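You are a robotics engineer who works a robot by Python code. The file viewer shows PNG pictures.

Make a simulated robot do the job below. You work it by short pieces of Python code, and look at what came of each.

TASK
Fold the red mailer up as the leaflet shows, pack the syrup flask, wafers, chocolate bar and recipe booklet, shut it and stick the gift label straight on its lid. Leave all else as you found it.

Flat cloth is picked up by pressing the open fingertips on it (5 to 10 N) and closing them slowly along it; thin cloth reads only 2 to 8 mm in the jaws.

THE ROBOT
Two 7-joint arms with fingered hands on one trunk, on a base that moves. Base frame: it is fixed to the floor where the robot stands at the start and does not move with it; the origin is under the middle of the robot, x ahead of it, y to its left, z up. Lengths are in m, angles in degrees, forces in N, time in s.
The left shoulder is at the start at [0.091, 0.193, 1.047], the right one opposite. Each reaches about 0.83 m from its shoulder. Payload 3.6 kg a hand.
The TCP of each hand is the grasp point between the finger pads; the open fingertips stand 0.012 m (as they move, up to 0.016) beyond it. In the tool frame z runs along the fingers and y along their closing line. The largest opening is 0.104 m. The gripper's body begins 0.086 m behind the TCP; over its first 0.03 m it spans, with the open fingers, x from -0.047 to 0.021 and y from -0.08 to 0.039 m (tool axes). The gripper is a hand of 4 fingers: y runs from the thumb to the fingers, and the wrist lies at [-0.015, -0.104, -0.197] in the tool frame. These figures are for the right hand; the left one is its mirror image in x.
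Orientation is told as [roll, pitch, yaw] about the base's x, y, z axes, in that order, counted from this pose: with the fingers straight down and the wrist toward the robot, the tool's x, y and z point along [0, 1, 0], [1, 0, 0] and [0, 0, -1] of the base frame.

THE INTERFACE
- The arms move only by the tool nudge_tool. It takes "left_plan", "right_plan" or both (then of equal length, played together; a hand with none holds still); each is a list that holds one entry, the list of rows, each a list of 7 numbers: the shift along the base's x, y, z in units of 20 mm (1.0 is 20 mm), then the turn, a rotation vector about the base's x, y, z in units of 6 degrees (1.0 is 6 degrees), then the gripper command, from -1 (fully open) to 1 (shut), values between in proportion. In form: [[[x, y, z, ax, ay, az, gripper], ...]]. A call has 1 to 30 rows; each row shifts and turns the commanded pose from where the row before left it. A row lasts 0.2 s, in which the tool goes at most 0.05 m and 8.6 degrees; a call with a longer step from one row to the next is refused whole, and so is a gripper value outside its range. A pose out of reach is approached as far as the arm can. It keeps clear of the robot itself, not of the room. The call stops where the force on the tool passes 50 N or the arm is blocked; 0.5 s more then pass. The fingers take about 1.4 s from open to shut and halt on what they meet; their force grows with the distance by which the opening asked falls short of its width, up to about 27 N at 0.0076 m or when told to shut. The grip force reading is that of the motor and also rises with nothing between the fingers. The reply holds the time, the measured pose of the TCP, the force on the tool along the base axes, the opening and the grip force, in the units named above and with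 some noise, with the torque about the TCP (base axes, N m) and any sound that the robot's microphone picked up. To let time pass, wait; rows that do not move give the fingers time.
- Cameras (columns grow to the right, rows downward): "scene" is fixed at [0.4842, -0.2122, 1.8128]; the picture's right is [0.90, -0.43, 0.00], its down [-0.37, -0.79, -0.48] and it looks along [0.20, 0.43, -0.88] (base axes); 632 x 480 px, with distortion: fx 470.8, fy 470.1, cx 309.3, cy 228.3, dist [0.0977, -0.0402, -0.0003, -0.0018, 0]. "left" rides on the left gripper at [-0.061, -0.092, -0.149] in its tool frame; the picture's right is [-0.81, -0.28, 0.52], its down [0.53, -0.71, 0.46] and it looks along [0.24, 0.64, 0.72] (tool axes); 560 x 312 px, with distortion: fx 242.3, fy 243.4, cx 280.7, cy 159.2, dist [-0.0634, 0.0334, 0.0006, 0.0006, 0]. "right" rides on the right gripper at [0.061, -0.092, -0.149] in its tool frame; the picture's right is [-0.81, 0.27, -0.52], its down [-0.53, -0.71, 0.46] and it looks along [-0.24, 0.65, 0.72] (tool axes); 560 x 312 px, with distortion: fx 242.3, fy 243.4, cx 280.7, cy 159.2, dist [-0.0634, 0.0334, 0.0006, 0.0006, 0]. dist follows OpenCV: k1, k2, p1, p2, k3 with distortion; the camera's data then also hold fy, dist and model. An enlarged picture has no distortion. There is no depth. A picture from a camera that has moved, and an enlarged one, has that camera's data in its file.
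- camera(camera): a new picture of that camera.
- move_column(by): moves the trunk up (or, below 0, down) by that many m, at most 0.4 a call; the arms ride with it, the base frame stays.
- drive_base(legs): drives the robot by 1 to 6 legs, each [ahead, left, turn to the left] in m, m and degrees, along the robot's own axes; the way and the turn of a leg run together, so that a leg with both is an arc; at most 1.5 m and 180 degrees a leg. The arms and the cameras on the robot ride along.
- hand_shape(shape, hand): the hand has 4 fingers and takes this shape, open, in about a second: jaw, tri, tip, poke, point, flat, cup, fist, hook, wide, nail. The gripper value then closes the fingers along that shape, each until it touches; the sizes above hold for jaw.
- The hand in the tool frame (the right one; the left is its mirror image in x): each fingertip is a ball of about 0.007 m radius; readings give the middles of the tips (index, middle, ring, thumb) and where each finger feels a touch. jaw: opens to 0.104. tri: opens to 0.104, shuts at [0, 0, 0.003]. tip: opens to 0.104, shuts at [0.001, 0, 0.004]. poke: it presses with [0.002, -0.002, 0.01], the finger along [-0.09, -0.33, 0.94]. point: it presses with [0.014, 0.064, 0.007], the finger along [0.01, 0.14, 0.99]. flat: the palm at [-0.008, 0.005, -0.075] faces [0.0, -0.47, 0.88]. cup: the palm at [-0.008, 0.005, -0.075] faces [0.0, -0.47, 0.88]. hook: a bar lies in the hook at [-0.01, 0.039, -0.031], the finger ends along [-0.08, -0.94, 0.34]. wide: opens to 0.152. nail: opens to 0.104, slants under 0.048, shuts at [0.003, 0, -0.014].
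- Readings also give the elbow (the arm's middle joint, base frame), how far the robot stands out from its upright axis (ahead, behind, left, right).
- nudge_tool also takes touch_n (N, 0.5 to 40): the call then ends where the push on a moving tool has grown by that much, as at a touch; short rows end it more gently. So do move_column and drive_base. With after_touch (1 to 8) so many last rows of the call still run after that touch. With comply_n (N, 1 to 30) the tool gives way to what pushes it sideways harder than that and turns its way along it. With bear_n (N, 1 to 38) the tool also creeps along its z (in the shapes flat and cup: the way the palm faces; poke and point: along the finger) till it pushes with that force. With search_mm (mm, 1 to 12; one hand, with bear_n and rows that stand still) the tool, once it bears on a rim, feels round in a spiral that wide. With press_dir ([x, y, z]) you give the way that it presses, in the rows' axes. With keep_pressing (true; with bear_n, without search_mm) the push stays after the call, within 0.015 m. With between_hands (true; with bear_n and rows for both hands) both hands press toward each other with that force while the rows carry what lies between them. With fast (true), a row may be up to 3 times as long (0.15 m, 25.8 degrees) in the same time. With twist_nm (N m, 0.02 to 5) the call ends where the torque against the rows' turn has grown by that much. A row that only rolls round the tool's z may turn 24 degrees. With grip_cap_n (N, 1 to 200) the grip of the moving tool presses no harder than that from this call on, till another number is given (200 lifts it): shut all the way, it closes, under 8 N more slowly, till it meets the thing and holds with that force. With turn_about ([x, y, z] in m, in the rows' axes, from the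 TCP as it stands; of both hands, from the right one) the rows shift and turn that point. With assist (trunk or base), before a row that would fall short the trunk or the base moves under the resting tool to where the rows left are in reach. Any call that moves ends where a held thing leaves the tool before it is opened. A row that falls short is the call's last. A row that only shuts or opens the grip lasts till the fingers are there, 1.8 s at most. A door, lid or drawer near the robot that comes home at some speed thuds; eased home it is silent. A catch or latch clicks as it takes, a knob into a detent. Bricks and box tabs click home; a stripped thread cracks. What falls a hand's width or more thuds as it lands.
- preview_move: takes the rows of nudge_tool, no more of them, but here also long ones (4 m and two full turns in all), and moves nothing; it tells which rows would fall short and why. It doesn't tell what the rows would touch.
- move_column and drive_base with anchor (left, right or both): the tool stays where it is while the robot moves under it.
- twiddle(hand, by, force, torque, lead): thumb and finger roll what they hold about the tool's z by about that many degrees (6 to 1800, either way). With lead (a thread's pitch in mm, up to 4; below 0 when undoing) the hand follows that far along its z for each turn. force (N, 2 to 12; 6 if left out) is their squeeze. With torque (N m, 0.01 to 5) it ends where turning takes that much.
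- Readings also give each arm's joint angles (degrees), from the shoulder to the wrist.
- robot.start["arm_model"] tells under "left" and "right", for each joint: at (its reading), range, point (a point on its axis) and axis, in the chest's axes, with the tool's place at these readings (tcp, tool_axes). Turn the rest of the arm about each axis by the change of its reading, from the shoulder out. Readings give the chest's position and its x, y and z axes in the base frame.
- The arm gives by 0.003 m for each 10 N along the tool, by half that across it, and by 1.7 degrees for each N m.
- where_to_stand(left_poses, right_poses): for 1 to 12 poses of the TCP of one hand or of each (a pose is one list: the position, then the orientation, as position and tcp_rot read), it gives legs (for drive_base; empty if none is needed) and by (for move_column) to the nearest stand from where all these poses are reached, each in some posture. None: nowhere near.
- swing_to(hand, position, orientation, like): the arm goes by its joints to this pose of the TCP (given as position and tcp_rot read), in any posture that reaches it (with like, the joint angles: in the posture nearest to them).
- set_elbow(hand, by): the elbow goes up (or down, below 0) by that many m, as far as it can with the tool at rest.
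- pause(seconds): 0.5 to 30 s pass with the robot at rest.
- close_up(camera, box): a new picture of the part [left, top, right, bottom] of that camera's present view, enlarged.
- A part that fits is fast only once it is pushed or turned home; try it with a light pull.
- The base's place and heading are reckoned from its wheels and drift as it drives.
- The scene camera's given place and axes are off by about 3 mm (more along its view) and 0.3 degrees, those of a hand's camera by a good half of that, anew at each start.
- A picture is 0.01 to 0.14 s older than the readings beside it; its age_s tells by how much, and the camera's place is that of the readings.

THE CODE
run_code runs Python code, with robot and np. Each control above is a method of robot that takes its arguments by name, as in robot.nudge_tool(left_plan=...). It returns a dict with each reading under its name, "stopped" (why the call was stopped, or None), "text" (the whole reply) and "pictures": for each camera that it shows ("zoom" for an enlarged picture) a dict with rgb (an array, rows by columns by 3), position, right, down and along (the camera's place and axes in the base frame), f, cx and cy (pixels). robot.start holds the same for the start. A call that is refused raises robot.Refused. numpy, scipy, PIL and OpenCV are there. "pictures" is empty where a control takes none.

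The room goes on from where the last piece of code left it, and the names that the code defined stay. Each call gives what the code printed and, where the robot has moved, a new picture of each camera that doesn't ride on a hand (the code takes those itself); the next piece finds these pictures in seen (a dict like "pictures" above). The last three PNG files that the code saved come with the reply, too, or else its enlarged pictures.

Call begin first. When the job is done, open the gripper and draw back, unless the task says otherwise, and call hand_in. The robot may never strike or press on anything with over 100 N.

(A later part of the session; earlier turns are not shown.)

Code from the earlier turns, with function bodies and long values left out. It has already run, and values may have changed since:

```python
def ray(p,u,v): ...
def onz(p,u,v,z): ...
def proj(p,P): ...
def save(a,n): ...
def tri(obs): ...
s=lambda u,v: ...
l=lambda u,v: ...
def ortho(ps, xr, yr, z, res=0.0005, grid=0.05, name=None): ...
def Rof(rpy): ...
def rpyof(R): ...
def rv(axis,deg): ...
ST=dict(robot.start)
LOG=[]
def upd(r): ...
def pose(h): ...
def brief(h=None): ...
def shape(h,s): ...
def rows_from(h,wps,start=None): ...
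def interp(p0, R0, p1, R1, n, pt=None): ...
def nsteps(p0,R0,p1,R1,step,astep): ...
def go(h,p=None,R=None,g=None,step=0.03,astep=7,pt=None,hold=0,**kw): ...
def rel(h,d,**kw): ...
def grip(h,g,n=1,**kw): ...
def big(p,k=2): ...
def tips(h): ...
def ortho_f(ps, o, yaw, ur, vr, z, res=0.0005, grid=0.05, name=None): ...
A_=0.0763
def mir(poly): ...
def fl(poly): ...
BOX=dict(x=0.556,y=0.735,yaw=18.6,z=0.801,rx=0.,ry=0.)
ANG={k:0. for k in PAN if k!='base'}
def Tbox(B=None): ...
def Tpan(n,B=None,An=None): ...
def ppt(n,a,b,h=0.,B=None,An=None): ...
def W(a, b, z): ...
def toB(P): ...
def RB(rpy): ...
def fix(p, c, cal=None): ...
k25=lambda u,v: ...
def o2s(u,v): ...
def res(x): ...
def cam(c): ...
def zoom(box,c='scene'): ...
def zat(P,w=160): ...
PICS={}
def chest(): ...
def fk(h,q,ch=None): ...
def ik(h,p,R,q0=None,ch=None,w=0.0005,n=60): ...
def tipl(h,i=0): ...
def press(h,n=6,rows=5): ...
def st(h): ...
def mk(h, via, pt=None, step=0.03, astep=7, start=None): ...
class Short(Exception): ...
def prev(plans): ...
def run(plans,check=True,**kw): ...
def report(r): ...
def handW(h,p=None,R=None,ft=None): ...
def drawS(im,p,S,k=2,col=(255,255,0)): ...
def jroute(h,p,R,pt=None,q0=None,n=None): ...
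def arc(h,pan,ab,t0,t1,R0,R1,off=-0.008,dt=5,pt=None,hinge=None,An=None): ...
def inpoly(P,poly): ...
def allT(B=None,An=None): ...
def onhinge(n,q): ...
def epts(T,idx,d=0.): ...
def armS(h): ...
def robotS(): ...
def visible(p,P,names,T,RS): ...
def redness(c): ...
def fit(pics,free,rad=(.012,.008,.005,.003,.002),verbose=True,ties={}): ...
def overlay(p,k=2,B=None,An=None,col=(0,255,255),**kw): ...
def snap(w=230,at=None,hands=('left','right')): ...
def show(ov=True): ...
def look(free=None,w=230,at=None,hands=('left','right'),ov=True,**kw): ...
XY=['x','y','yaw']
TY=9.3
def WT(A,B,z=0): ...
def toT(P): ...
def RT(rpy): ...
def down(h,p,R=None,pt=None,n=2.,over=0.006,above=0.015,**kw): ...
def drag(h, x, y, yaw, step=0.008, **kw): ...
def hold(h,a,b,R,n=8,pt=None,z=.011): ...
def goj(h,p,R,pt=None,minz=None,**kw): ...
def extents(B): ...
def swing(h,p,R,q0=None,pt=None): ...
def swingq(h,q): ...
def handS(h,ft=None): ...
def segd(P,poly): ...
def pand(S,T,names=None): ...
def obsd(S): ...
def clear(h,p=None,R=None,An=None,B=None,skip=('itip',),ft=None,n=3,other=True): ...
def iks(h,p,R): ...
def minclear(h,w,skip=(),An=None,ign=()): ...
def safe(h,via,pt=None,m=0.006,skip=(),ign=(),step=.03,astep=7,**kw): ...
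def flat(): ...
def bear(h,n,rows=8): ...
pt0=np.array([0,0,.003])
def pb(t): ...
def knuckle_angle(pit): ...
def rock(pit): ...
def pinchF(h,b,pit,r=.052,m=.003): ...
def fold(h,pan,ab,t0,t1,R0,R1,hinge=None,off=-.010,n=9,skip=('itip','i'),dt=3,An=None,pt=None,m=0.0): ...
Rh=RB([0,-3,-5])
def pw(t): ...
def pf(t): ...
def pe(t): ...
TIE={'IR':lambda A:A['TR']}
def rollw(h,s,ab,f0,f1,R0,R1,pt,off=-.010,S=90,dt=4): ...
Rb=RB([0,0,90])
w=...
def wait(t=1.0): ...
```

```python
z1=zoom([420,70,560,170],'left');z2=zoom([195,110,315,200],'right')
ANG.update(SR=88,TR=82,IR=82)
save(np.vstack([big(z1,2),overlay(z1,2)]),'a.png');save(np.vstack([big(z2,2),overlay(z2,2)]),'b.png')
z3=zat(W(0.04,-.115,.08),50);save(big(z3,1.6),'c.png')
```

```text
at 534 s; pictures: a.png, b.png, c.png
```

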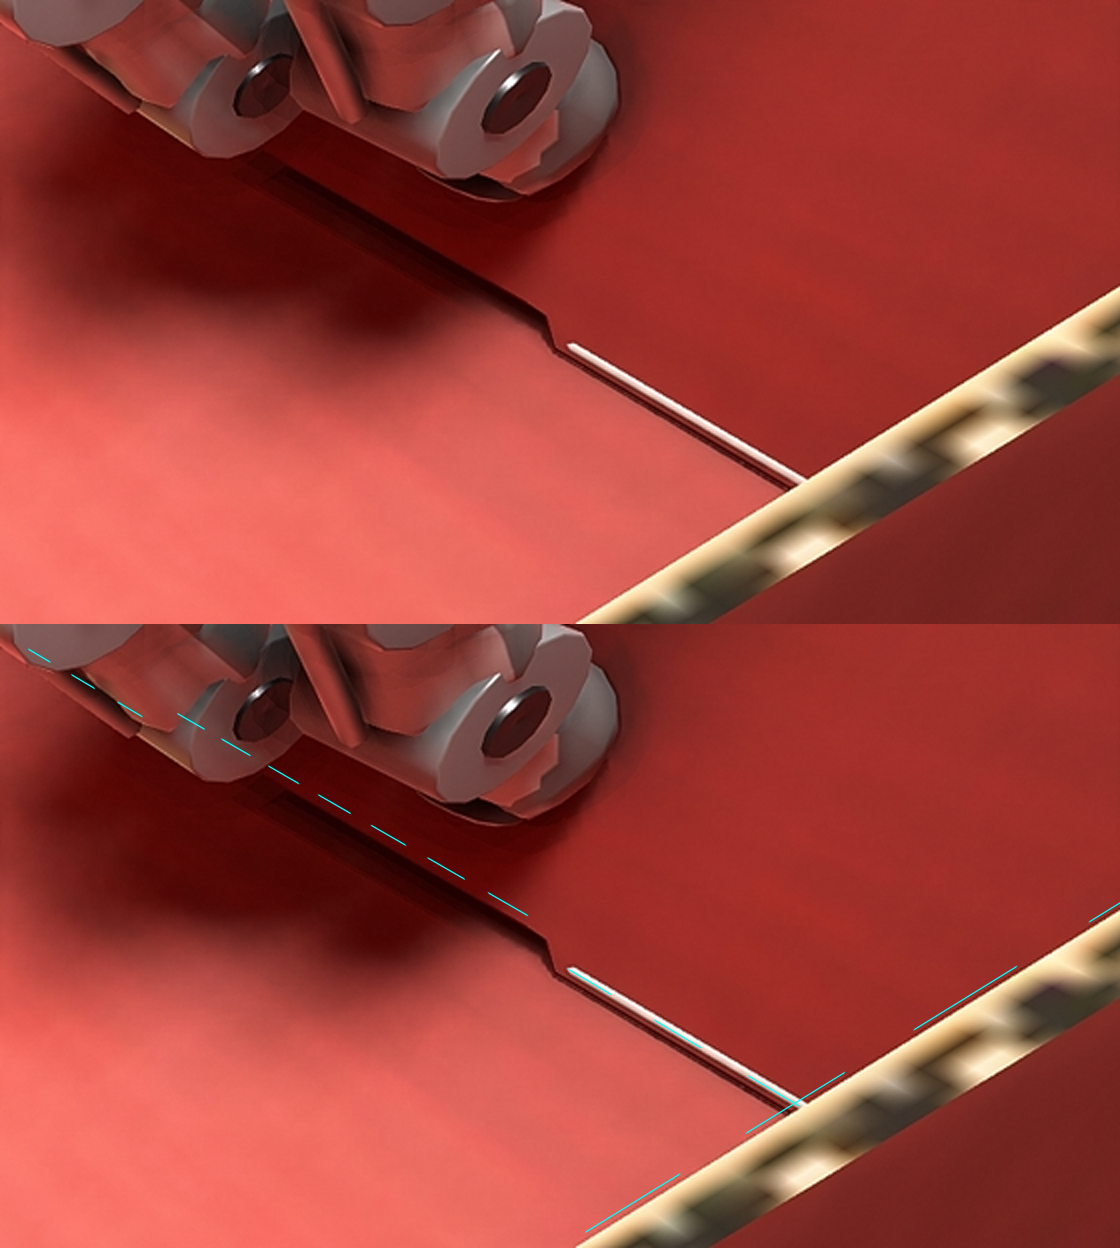

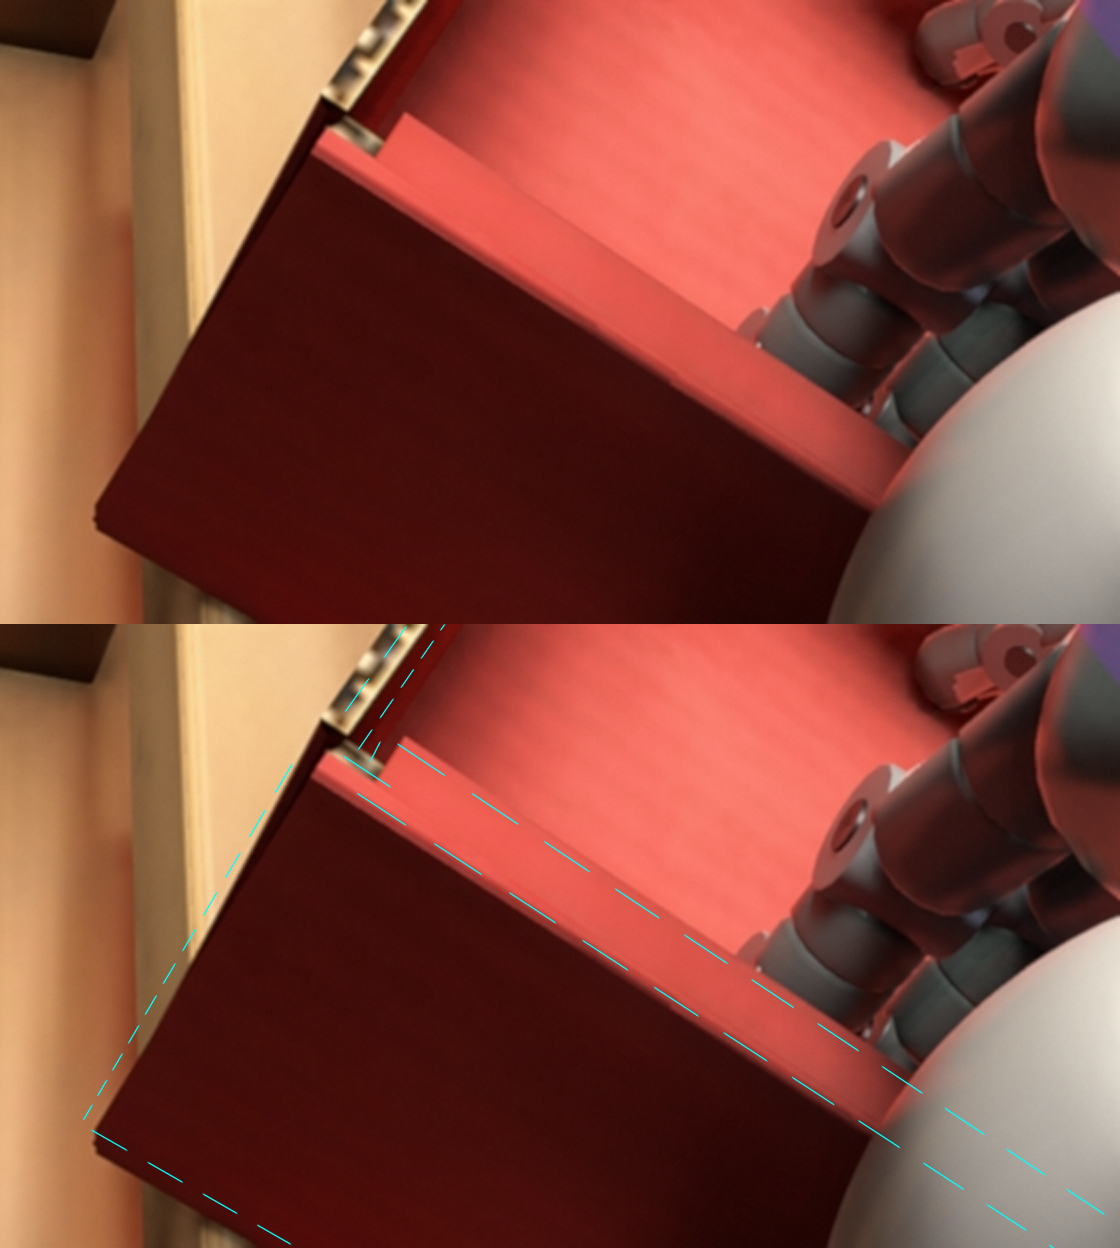

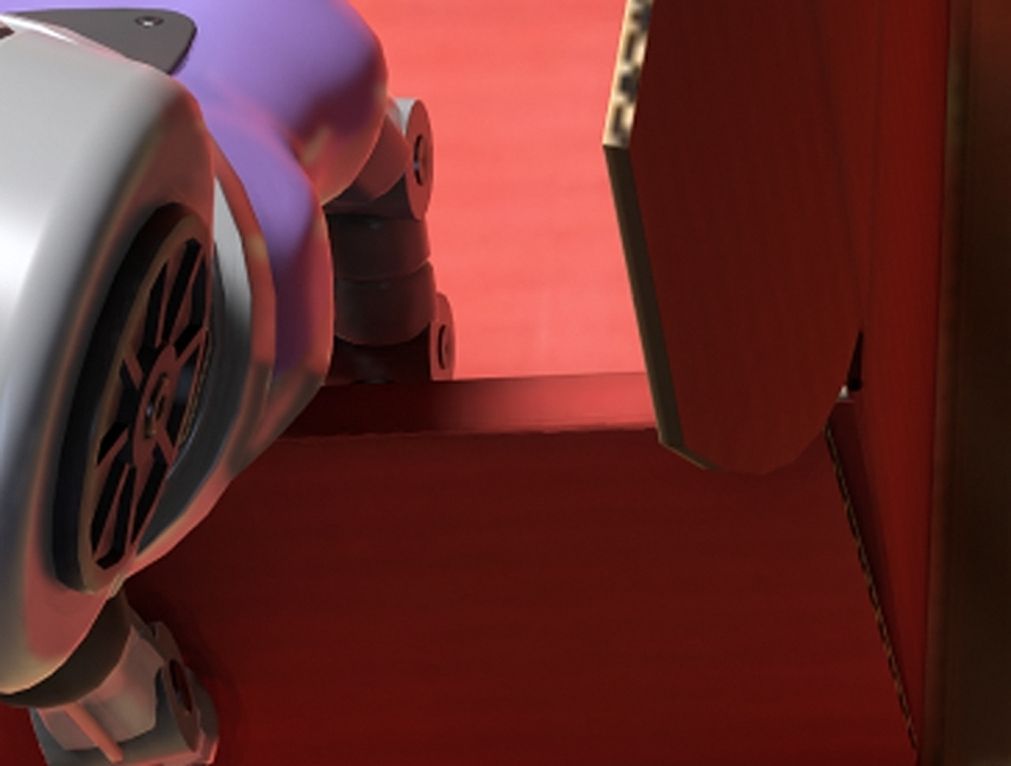

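```python
for c in(20,27):
    r=grip('right',1.0,n=3,grip_cap_n=c);wait(1);st('right');print(c,ST['right_grip_width'],ST['right_gripper_force'])
    if ST['right_grip_width']<.012: break
st('left')
z1=zoom([420,50,560,150],'left');save(big(z1,2),'a.png')
```

```text
R tip [-0.0183 -0.0941  0.0293] rB [-0. -0. 90.] F_B [-0.78  2.49  1.6 ] q [ 73.  38. -42.  99.  68. -72. -20.] touch [[0.0063, 0.0135, 0.0048], [-0.0107, 0.0145, 0.0039], [-0.0269, 0.0133, 0.001], [0.0001, -0.0075, 0.0006]]
20 0.0222 19.6
R tip [-0.0173 -0.1056  0.0297] rB [ 0.  0. 90.] F_B [-2.2  -3.13  0.2 ] q [ 73.  38. -42.  99.  68. -72. -20.] touch [[0.004, 0.0075, 0.0028], [-0.0119, 0.0061, 0.0031], [-0.0274, 0.0067, -0.0016], [0.0006, -0.002, 0.0009]]
27 0.0112 27.0
L tip [-0.0003  0.0382  0.0119] rB [ 0. -4. -5.] F_B [0.24 0.74 9.9 ] q [103.  27. -88.  80.  59. -44.  26.] touch None
at 538 s; pictures: scene, a.png
```

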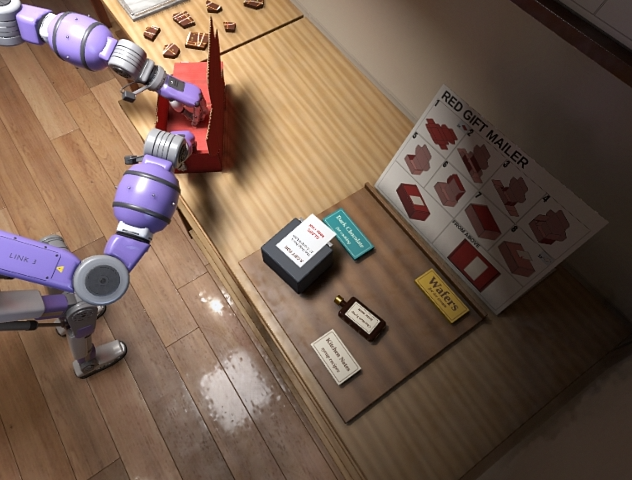

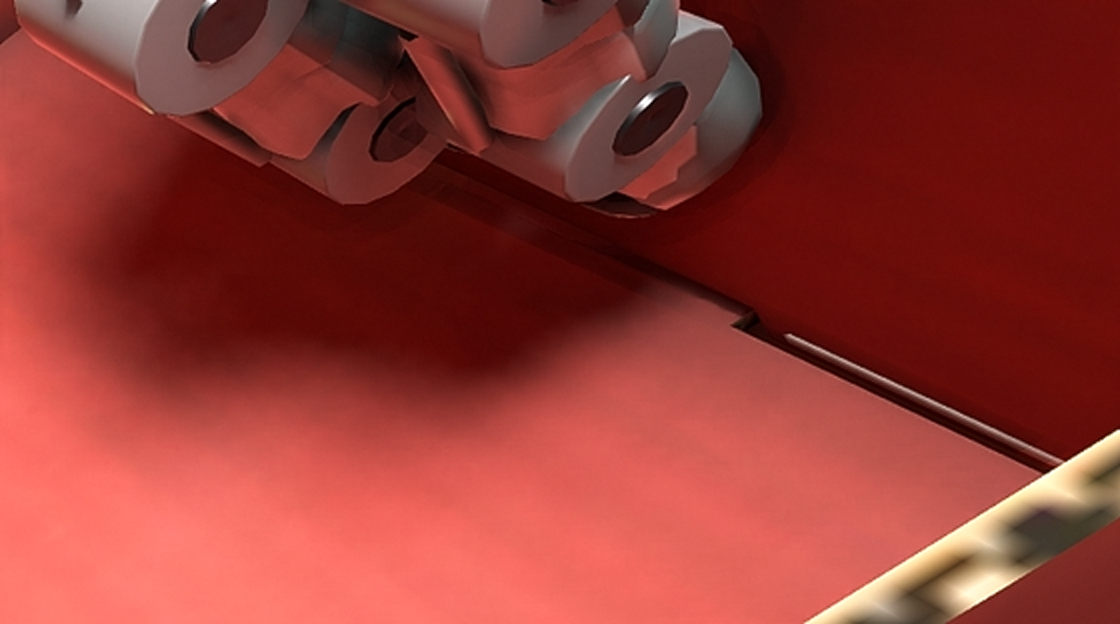

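```python
print([ (l['time'],[x for x in l['text'].split('\n') if 'click' in x or 'sound' in x or 'heard' in x]) for l in LOG if any(k in l['text'] for k in('click','sound','heard'))])
grip('right',0.55,n=2);wait(.5);st('right');print(ST['right_grip_width'])
grip('right',0.0,n=2);wait(1);st('right')
z1=zoom([400,30,560,150],'left');save(big(z1,2),'c.png')
ANG.update(SR=90,TR=90,IR=90);look(XY+['F','B','SR'],200,at=W(0.0,-.08,.06),rad=(.005,.003,.002))
```

```text
[]
  > heard: click, click
R tip [-0.0197 -0.0971  0.0283] rB [-0.  0. 90.] F_B [-0.44  0.58  0.4 ] q [ 73.  39. -42.  99.  68. -72. -20.] touch None
0.0218
R tip [-0.0202 -0.0827  0.0284] rB [-0.  0. 90.] F_B [0.58 0.98 0.7 ] q [ 73.  39. -42.  99.  68. -72. -20.] touch None
fit {'x': 560.6, 'y': 666.7, 'yaw': -21.5, 'F': (89.3, 97), 'B': (85.4, 48), 'SR': (89.4, 55)} med 0.58
at 543 s; pictures: scene, c.png, a.png, b.png
```

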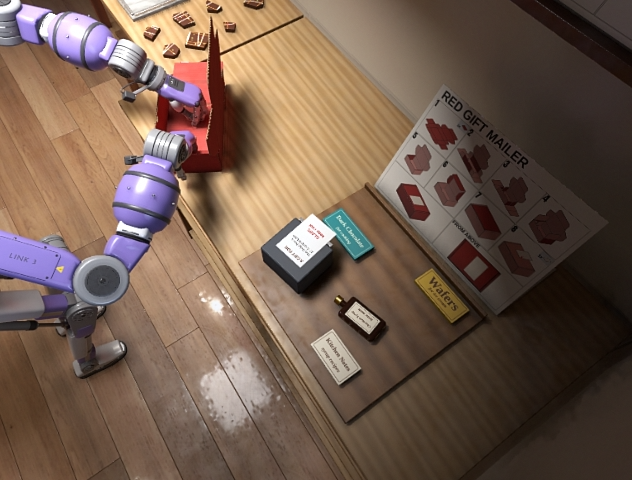

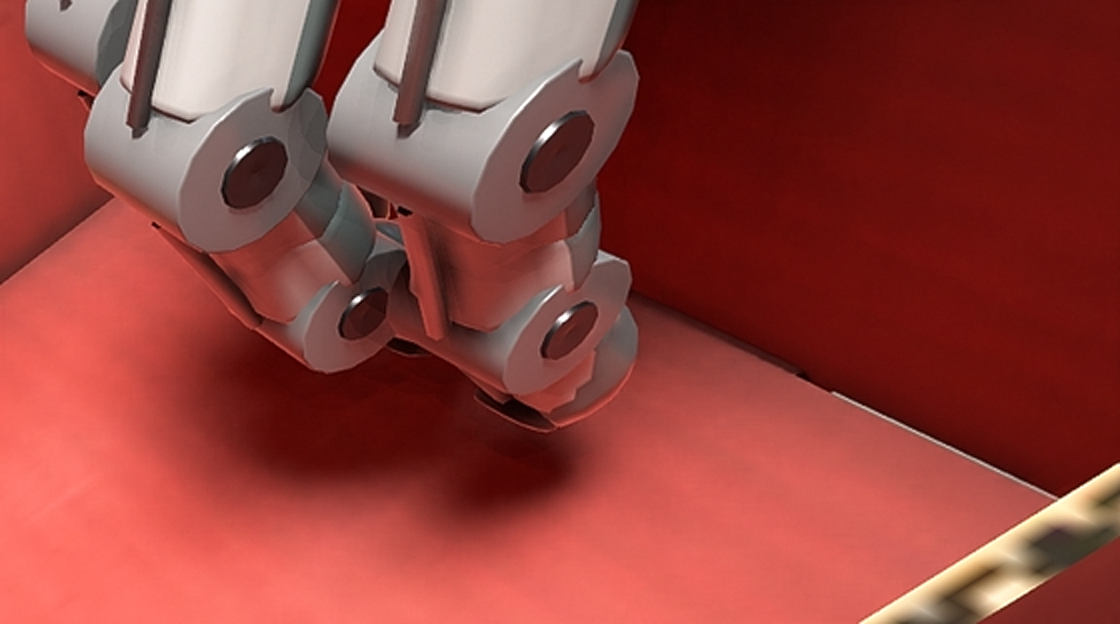

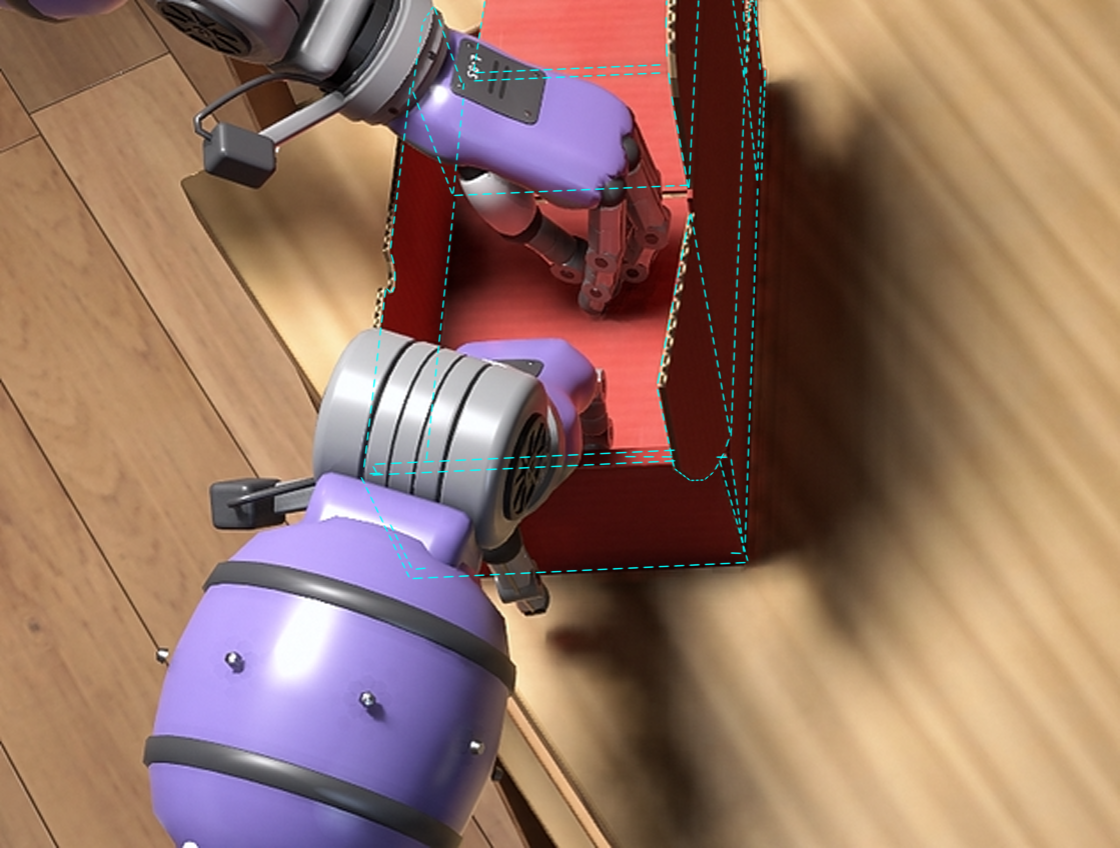

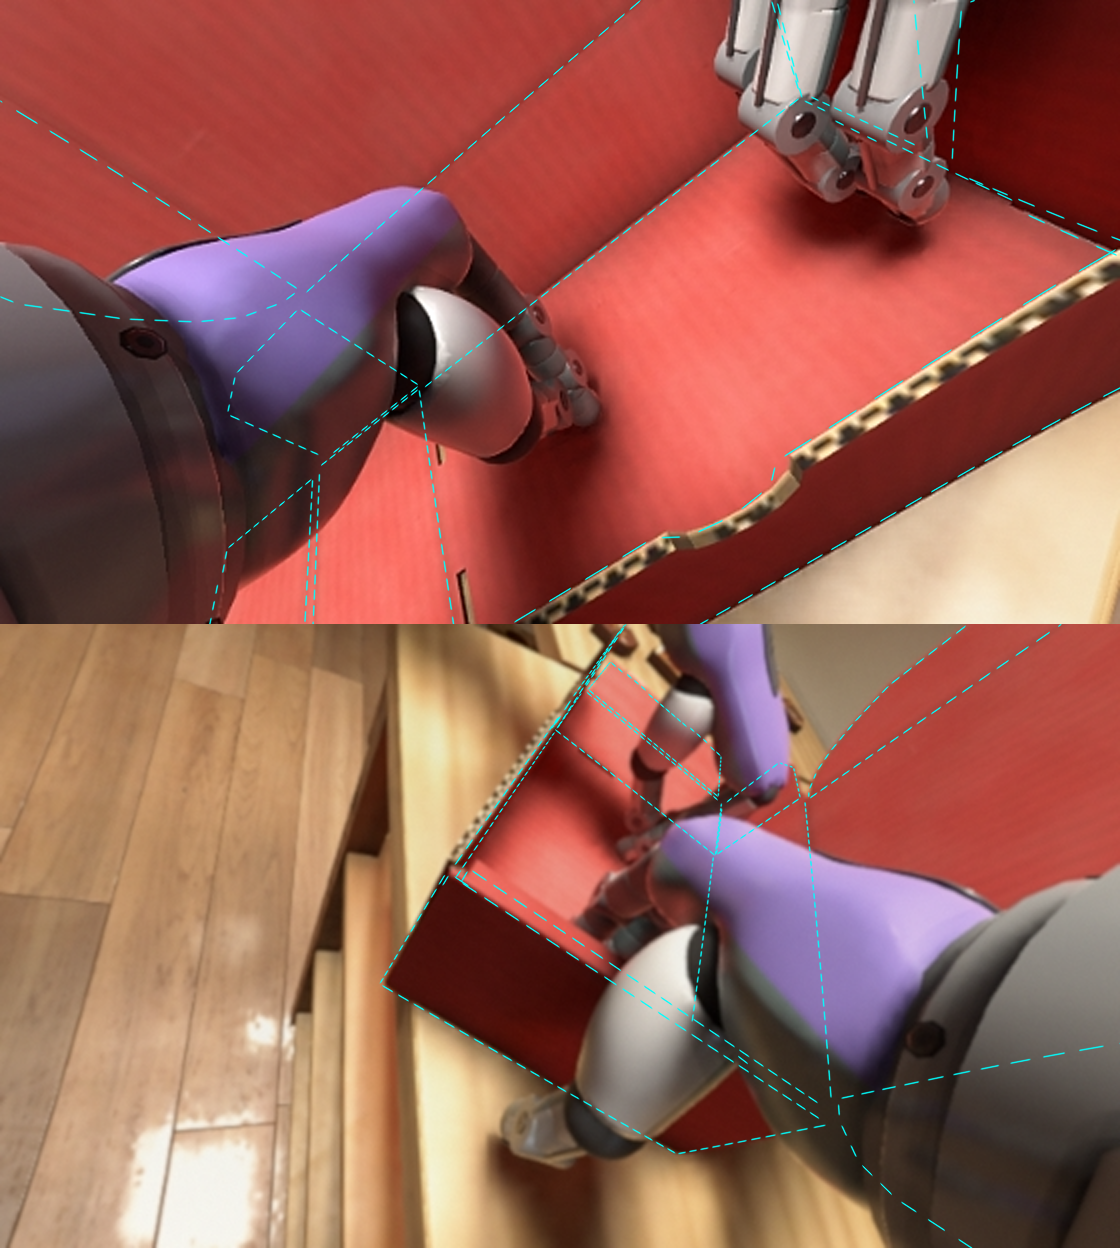

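```python
ANG.update(FR=90,BR=90,SR=90)
rel('right',[0,0,.07],step=.015)
safe('right',[(W(-.03,-.22,.15),RB([0,-15,85])),(WT(-.02,-.27,.17),RT([0,-20,45]))],m=.004)
rel('left',[0,0,.012],step=.004)
safe('left',[(W(0,.04,.06),None),(W(-.05,.035,.115),RB([0,-8,0]))],pt0,m=.003)
grip('left',-0.05)
snap(240,at=W(0.04,0,.08));fit(list(PICS.values()),XY+['F','B','lid','SL','FL','BL'])
pinchF('left',.035,-5)
rel('left',[0,0,.002],step=.002)
t=WT(.115,.02);drag('left',t[0],t[1],TY-25,touch_n=6)
drag('left',t[0],t[1],TY+15,touch_n=6);st('left')
look(XY+['F','B','lid'],280,at=W(0.04,0,.1),rad=(.03,.02,.012,.008,.005,.003));print(toT(W(0,0,0)),BOX['yaw']-TY)
```

```text
fit {'x': 560.3, 'y': 665.0, 'yaw': -21.6, 'F': (88.2, 158), 'B': (85.6, 75), 'lid': (0.6, ''), 'SL': (0.7, 10), 'FL': (0.3, 32), 'BL': (-0.2, 49)} med 0.42
L p [0.5008, 0.7252, 0.8519] r [0.0, -4.6, -21.6] F [-0.3, -0.2, -0.2] T [0.02, -0.02, -0.07] w 0.0 gf 18.0 q [103.5, 40.6, -86.6, 107.0, 47.2, -54.2, 45.7]
L tip [-0.072   0.0247  0.0504] rB [ 0. -5. -0.] F_B [ 0.69  0.56 -0.5 ] q [  98.   13.  -84.  104.   27. -103.   96.] touch [[-0.0102, 0.0007, 0.0044], [0.0111, -0.0011, 0.0026], [0.0285, -0.001, 0.0001], [0.0001, -0.0034, 0.0029]]
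fit {'x': 559.2, 'y': 644.5, 'yaw': 27.7, 'F': (90.2, 160), 'B': (85.0, 69), 'lid': (0.8, '')} med 0.57
[0.115  0.0263 0.    ] 18.41426079838375
at 562 s; pictures: scene, a.png, b.png
```

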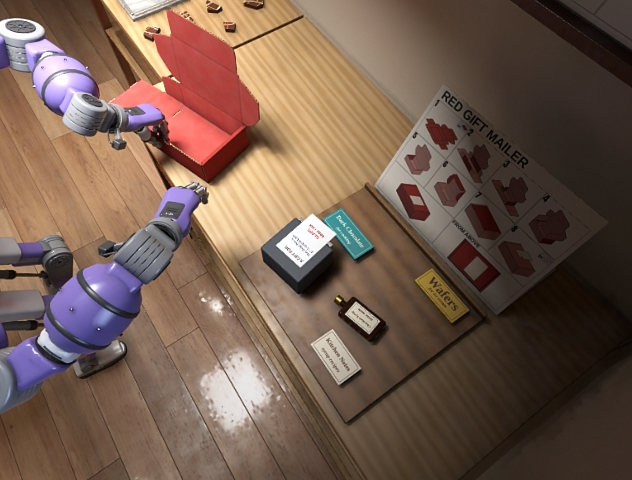

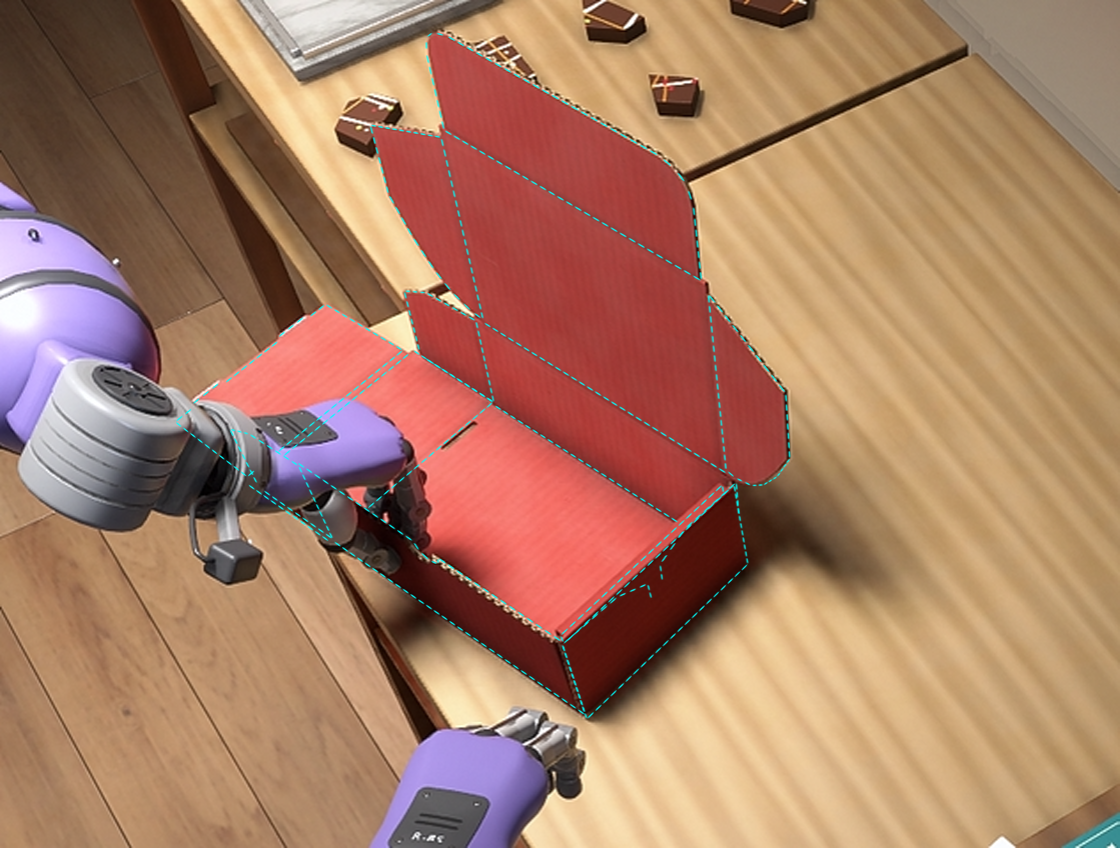

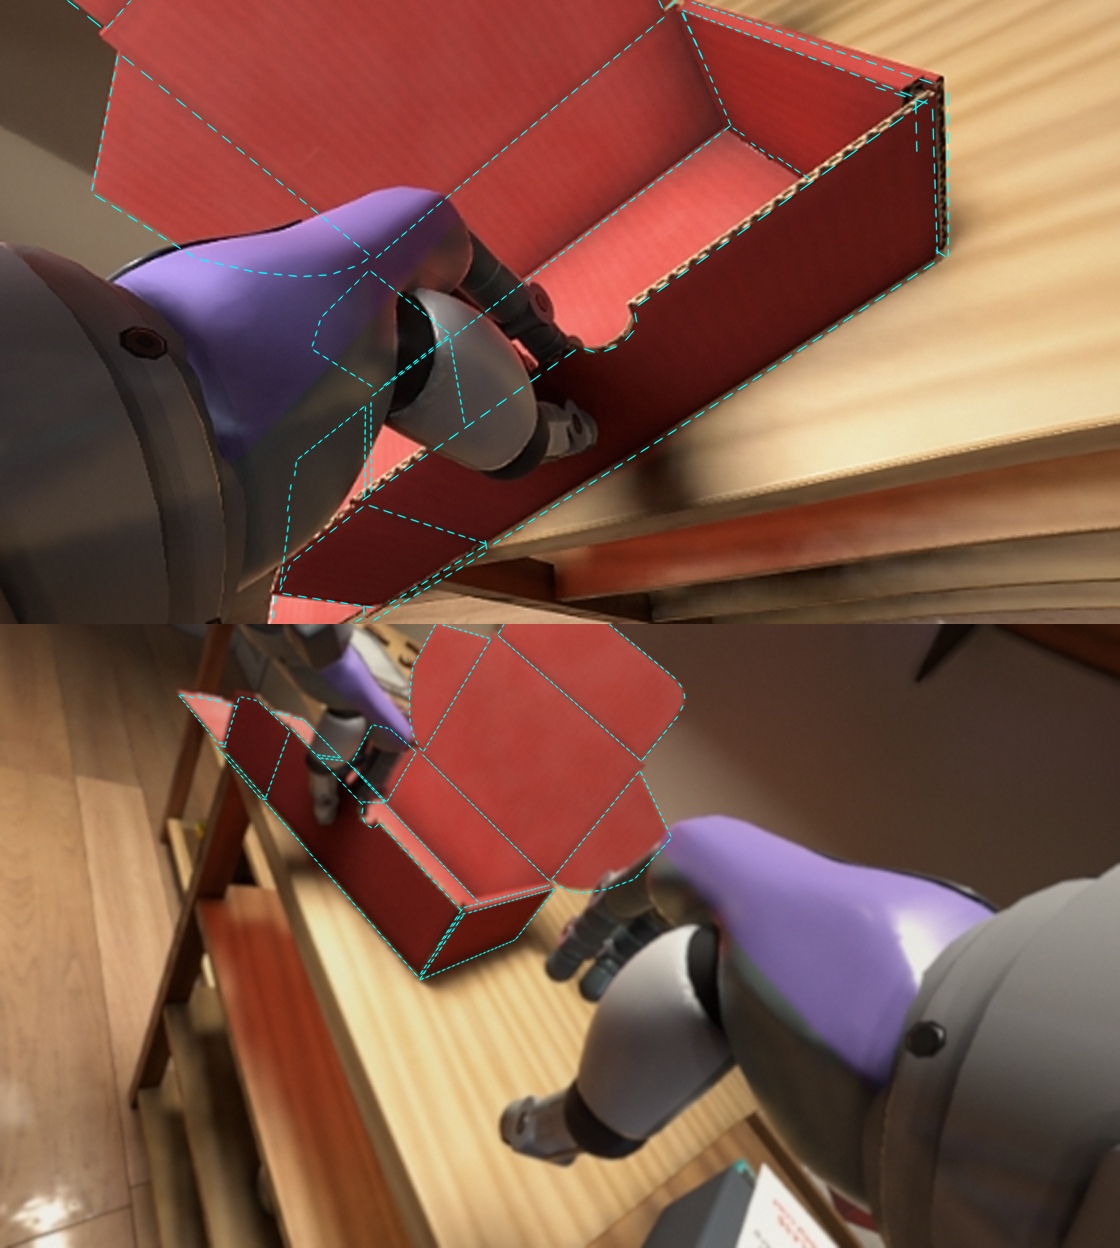

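```python
t=WT(.117,.075);drag('left',t[0],t[1],TY+30,touch_n=6);st('left')
rel('left',[0,0,-.002],step=.002);grip('left',-0.05)
rel('left',[0,0,.06],step=.015)
snap(240,at=W(0.04,0,.08));fit(list(PICS.values()),XY+['F','B','lid'],rad=(.02,.012,.008,.005,.003));print(toT(W(0,0,0)),BOX['yaw']-TY)
safe('left',[(W(-.06,.16,.13),RB([0,-15,-40])),(W(-.04,.23,.12),RB([0,-28,-62]))],m=.004);st('left')
shape('left','point');grip('right',1.0,grip_cap_n=200);wait(1);tl=tipl('left')
Rh=RB([0,-3,5])
safe('right',[(W(-.06,-.08,.14),RB([0,-10,10])),(W(-.02,-.035,.11),RB([0,-8,5])),(W(.002,-.025,.05),Rh),(W(.002,-.025,.026),Rh)],pt0)
down('right',W(.002,-.025,.0115),Rh,pt=pt0,above=.012);bear('right',11)
EL=XY+['F','B','lid','FL','BL'];look(EL+['WL'],240,at=W(0.0,.05,.08))
```

```text
L tip [-0.0713  0.0317  0.0521] rB [ 0. -5. -4.] F_B [-0.3  -1.31 -0.6 ] q [  97.   14.  -82.  104.   28. -110.  103.] touch [[-0.0014, 0.0021, 0.0028], [0.0096, -0.0002, 0.0035], [0.0254, -0.0037, 0.0004], [0.0014, -0.0019, 0.0025]]
fit {'x': 548.2, 'y': 705.9, 'yaw': 49.6, 'F': (86.7, 174), 'B': (84.8, 73), 'lid': (1.6, '')} med 0.47
[0.114  0.0887 0.    ] 40.32955120525905
Traceback (most recent call last):
  File "code77", line 5, in <module>
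    safe('left',[(W(-.06,.16,.13),RB([0,-15,-40])),(W(-.04,.23,.12),RB([0,-28,-62]))],m=.004);st('left')
    ~~~~^^^^^^^^^^^^^^^^^^^^^^^^^^^^^^^^^^^^^^^^^^^^^^^^^^^^^^^^^^^^^^^^^^^^^^^^^^^^^^^^^^^^^
  File "code38", line 13, in safe
    return run({h:mk(h,via,pt,step,astep)},**kw)
  File "code17", line 11, in run
    if bad: raise Short('preview: '+' | '.join(bad))
            ^^^^^^^^^^^^^^^^^^^^^^^^^^^^^^^^^^^^^^^^
Short: preview: left hand would fall short: row 6, 7, 8, 9 (row 6: joint 4 at its end (1 is at the shoulder); short by 0.019 m and 6.0 degrees; the last pose is in reach with the trunk moved by 0.05 m; with assist the robot looks for a place from which the rows are in reach)
at 567 s; pictures: scene, 734_zoom.png
```

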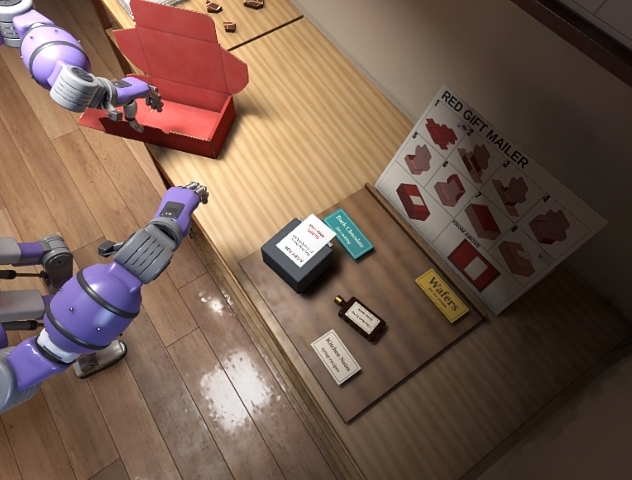

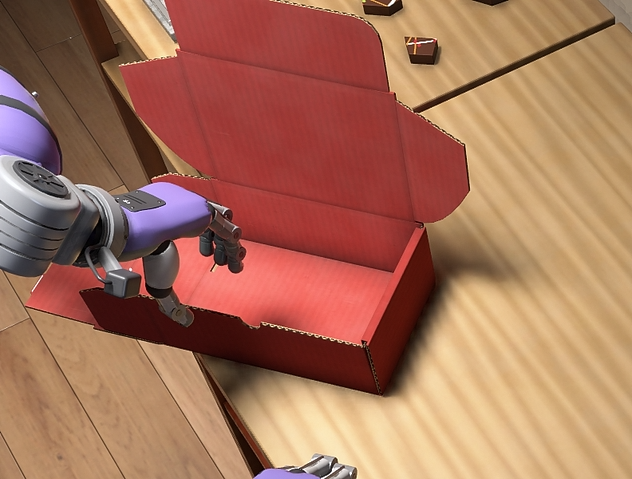

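```python
r=upd(robot.move_column(by=0.05));report(r);print(ST['chest position'])
safe('left',[(W(-.04,.13,.14),RB([0,-12,-45])),(W(-.02,.20,.11),RB([0,-22,-78]))],m=.004);st('left')
shape('left','point');grip('right',1.0,grip_cap_n=200);wait(1);tl=tipl('left')
Rh=RB([0,-3,5])
safe('right',[(W(-.06,-.08,.14),RB([0,-10,10])),(W(-.02,-.035,.11),RB([0,-8,5])),(W(.002,-.025,.05),Rh),(W(.002,-.025,.026),Rh)],pt0)
down('right',W(.002,-.025,.0115),Rh,pt=pt0,above=.012);bear('right',11)
EL=XY+['F','B','lid','FL','BL'];look(EL+['WL'],240,at=W(0.0,.05,.08))
```

```text
[0.0055, 0.5967, 1.1968]
L tip [-0.0195  0.1685  0.1183] rB [  0. -22. -78.] F_B [-0.59 -0.24 -0.3 ] q [ 88.  77. -89. 130.  23. -23.  52.] touch None
STOPPED: stopped in row 7 (right hand): the force on the tool changed by as much as was asked; the commanded 
R tip [ 0.0085 -0.0191  0.0101] rB [ 0. -3.  5.] F_B [ 0.35 -0.1  10.8 ] q [ 73.  12. -45.  68.  46. -58. -13.] touch None
fit {'x': 548.7, 'y': 705.7, 'yaw': 49.3, 'F': (86.8, 114), 'B': (85.0, 25), 'lid': (2.2, ''), 'FL': (-0.6, 38), 'BL': (2.0, 46), 'WL': (1.5, 28)} med 0.33
at 585 s; pictures: scene, a.png, b.png
```

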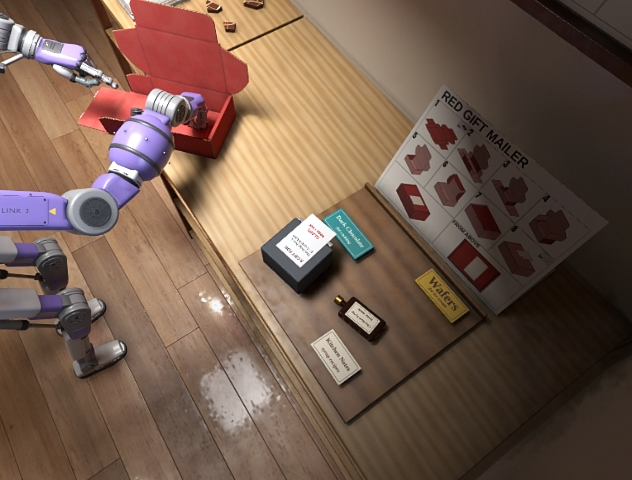

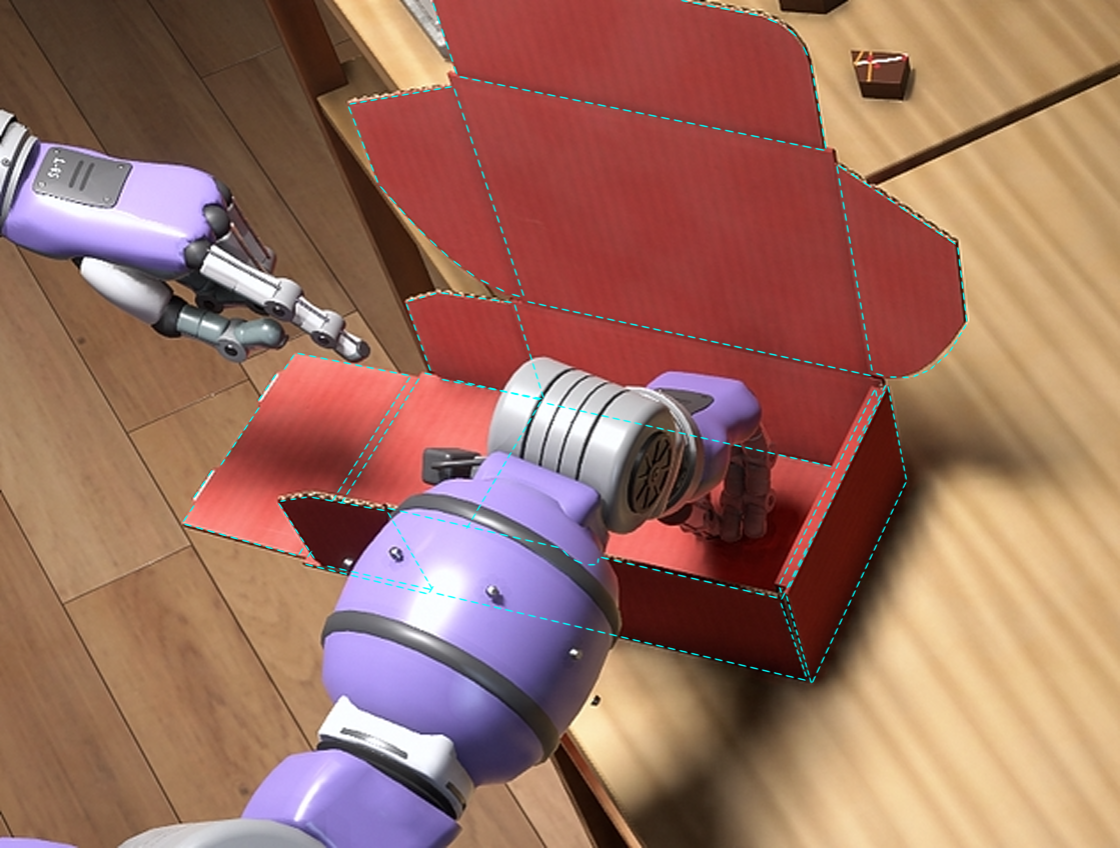

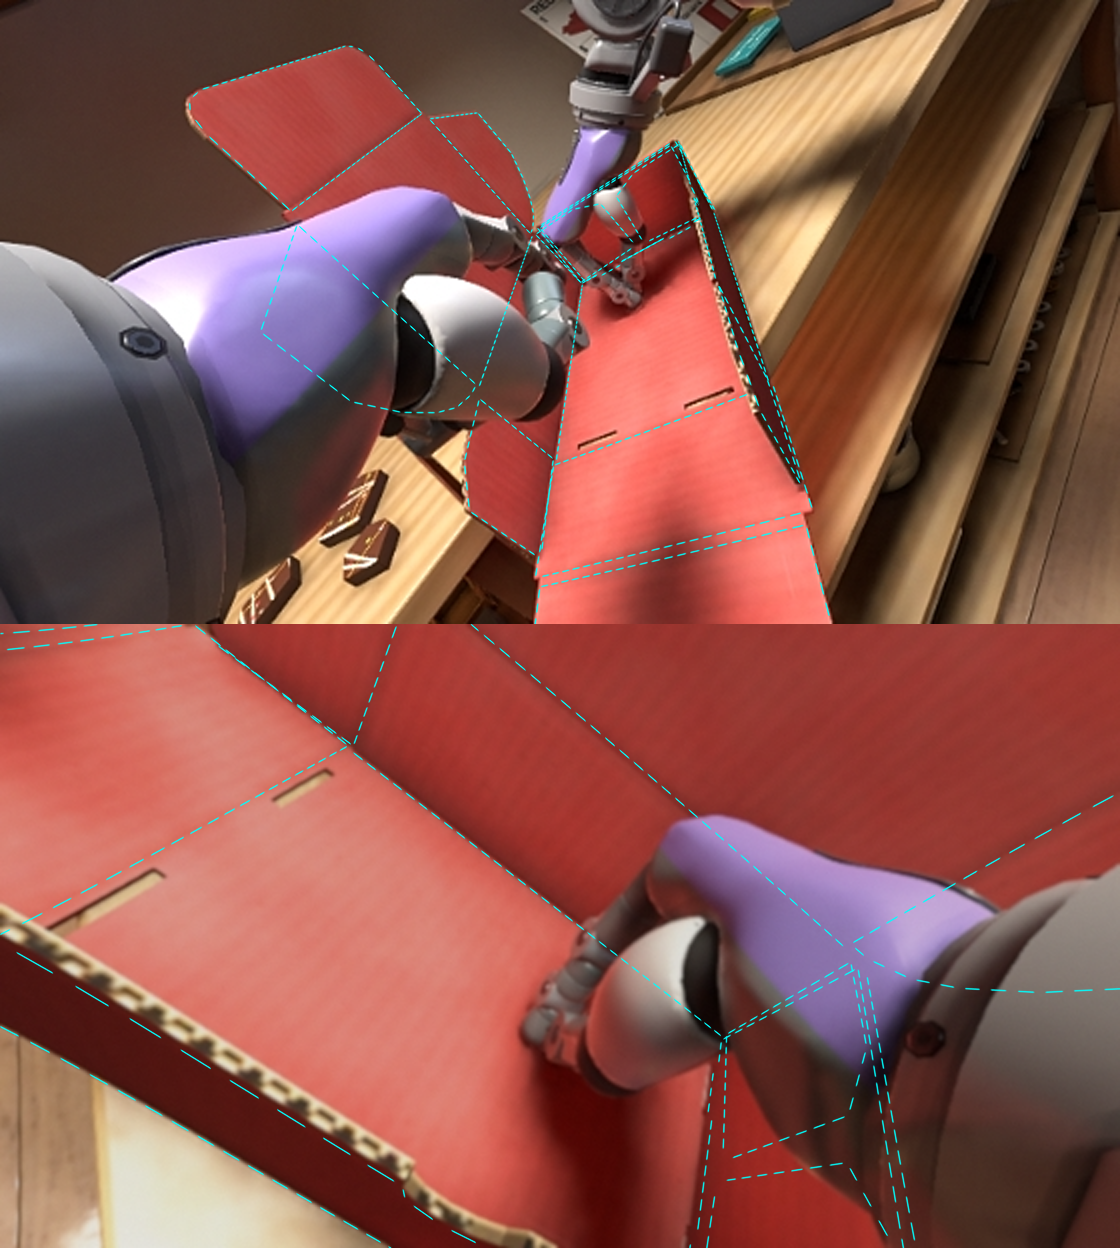

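```python
RAD=(.02,.012,.008,.005,.003)
abF=(-A_-.045,.173);Ra,Rb=RB([0,-30,-72]),RB([0,-35,-82])
safe('left',[(W(-.06,.20,.10),RB([0,-26,-75])),(W(-.105,.195,.065),Ra),(ppt('FL',*abF,-.018),Ra)],tl,skip=('itip',),m=.004);st('left')
fold('left','FL',abF,-6,121,Ra,Rb,pt=tl,dt=4,n=6);wait(.5);st('left');st('right')
ANG['FL']=123;snap(240,at=W(0.0,.05,.06));fit(list(PICS.values()),EL,rad=RAD)
go('left',ppt('FL',*abF,-.014,An=dict(ANG,FL=98)),pt=tl,step=.006)
go('left',W(-.02,.17,.055),pt=tl,step=.01);wait(.5)
ANG['FL']=92;snap(240,at=W(0.0,.05,.06));fit(list(PICS.values()),EL,rad=RAD)
abB=(A_+.045,.176);Ra,Rb=RB([0,-26,-86]),RB([0,-36,-66])
safe('left',[(W(0,.215,.06),RB([0,-30,-82])),(W(.098,.215,.055),Ra),(ppt('BL',*abB,-.016),Ra)],tl,skip=('itip',),m=.004);st('left');print(toT(ST['left_elbow']))
fold('left','BL',abB,-6,123,Ra,Rb,pt=tl,dt=4,n=6);wait(.5);st('left');st('right')
ANG['BL']=125;snap(240,at=W(0.0,.05,.06));fit(list(PICS.values()),EL,rad=RAD)
go('left',ppt('BL',*abB,-.014,An=dict(ANG,BL=100)),pt=tl,step=.006)
go('left',W(.01,.18,.06),pt=tl,step=.01);wait(.5)
ANG['BL']=93;look(EL+['WL'],240,at=W(0.0,.05,.06),rad=RAD)
```

```text
L tip [-0.0963  0.174   0.0438] rB [ -0. -30. -72.] F_B [ 0.13 -0.15  0.8 ] q [ 52.  71. -84. 130. -49. -36. 101.] touch None
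L tip [-0.0234  0.0959  0.0478] rB [  0. -35. -82.] F_B [-0.04  0.36 -0.4 ] q [ 58.  60. -70. 106. -67.  -8. 122.] touch [[-0.018, 0.0671, 0.006], None, None, None]
R tip [ 0.0082 -0.0182  0.0109] rB [ 0. -3.  5.] F_B [ 1.14 -1.79 10.3 ] q [ 73.  12. -45.  68.  46. -58. -12.] touch None
fit {'x': 548.5, 'y': 705.5, 'yaw': 49.2, 'F': (89.2, 113), 'B': (85.5, 22), 'lid': (1.4, ''), 'FL': (122.6, 42), 'BL': (1.3, 37)} med 0.67
fit {'x': 548.7, 'y': 706.3, 'yaw': 49.4, 'F': (88.1, 110), 'B': (85.3, 22), 'lid': (1.7, ''), 'FL': (85.4, 46), 'BL': (1.2, 27)} med 0.62
L tip [0.0944 0.176  0.0478] rB [  0. -26. -86.] F_B [-0.35  0.1  -0.3 ] q [ 40.  54. -25.  86. -67.  37. 111.] touch None
[-0.349   0.5087  0.2073]
L tip [0.0224 0.0901 0.051 ] rB [  0. -36. -66.] F_B [ 0.47  0.53 -0.1 ] q [  20.   17.   -5.  108. -132.   31.  148.] touch [[-0.0105, 0.0694, 0.0051], None, None, None]
R tip [ 0.0059 -0.0184  0.0109] rB [ 0. -3.  5.] F_B [ 1.22 -1.72 10.4 ] q [ 72.  12. -45.  68.  46. -58. -13.] touch None
fit {'x': 547.9, 'y': 704.3, 'yaw': 49.3, 'F': (89.5, 100), 'B': (84.6, 21), 'lid': (2.2, ''), 'FL': (85.6, 46), 'BL': (122.4, 33)} med 0.5
fit {'x': 549.1, 'y': 706.7, 'yaw': 49.4, 'F': (87.6, 111), 'B': (86.2, 29), 'lid': (0.3, ''), 'FL': (85.0, 52), 'BL': (83.1, 54), 'WL': (1.3, 37)} med 0.45
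at 613 s; pictures: scene, a.png, b.png
```

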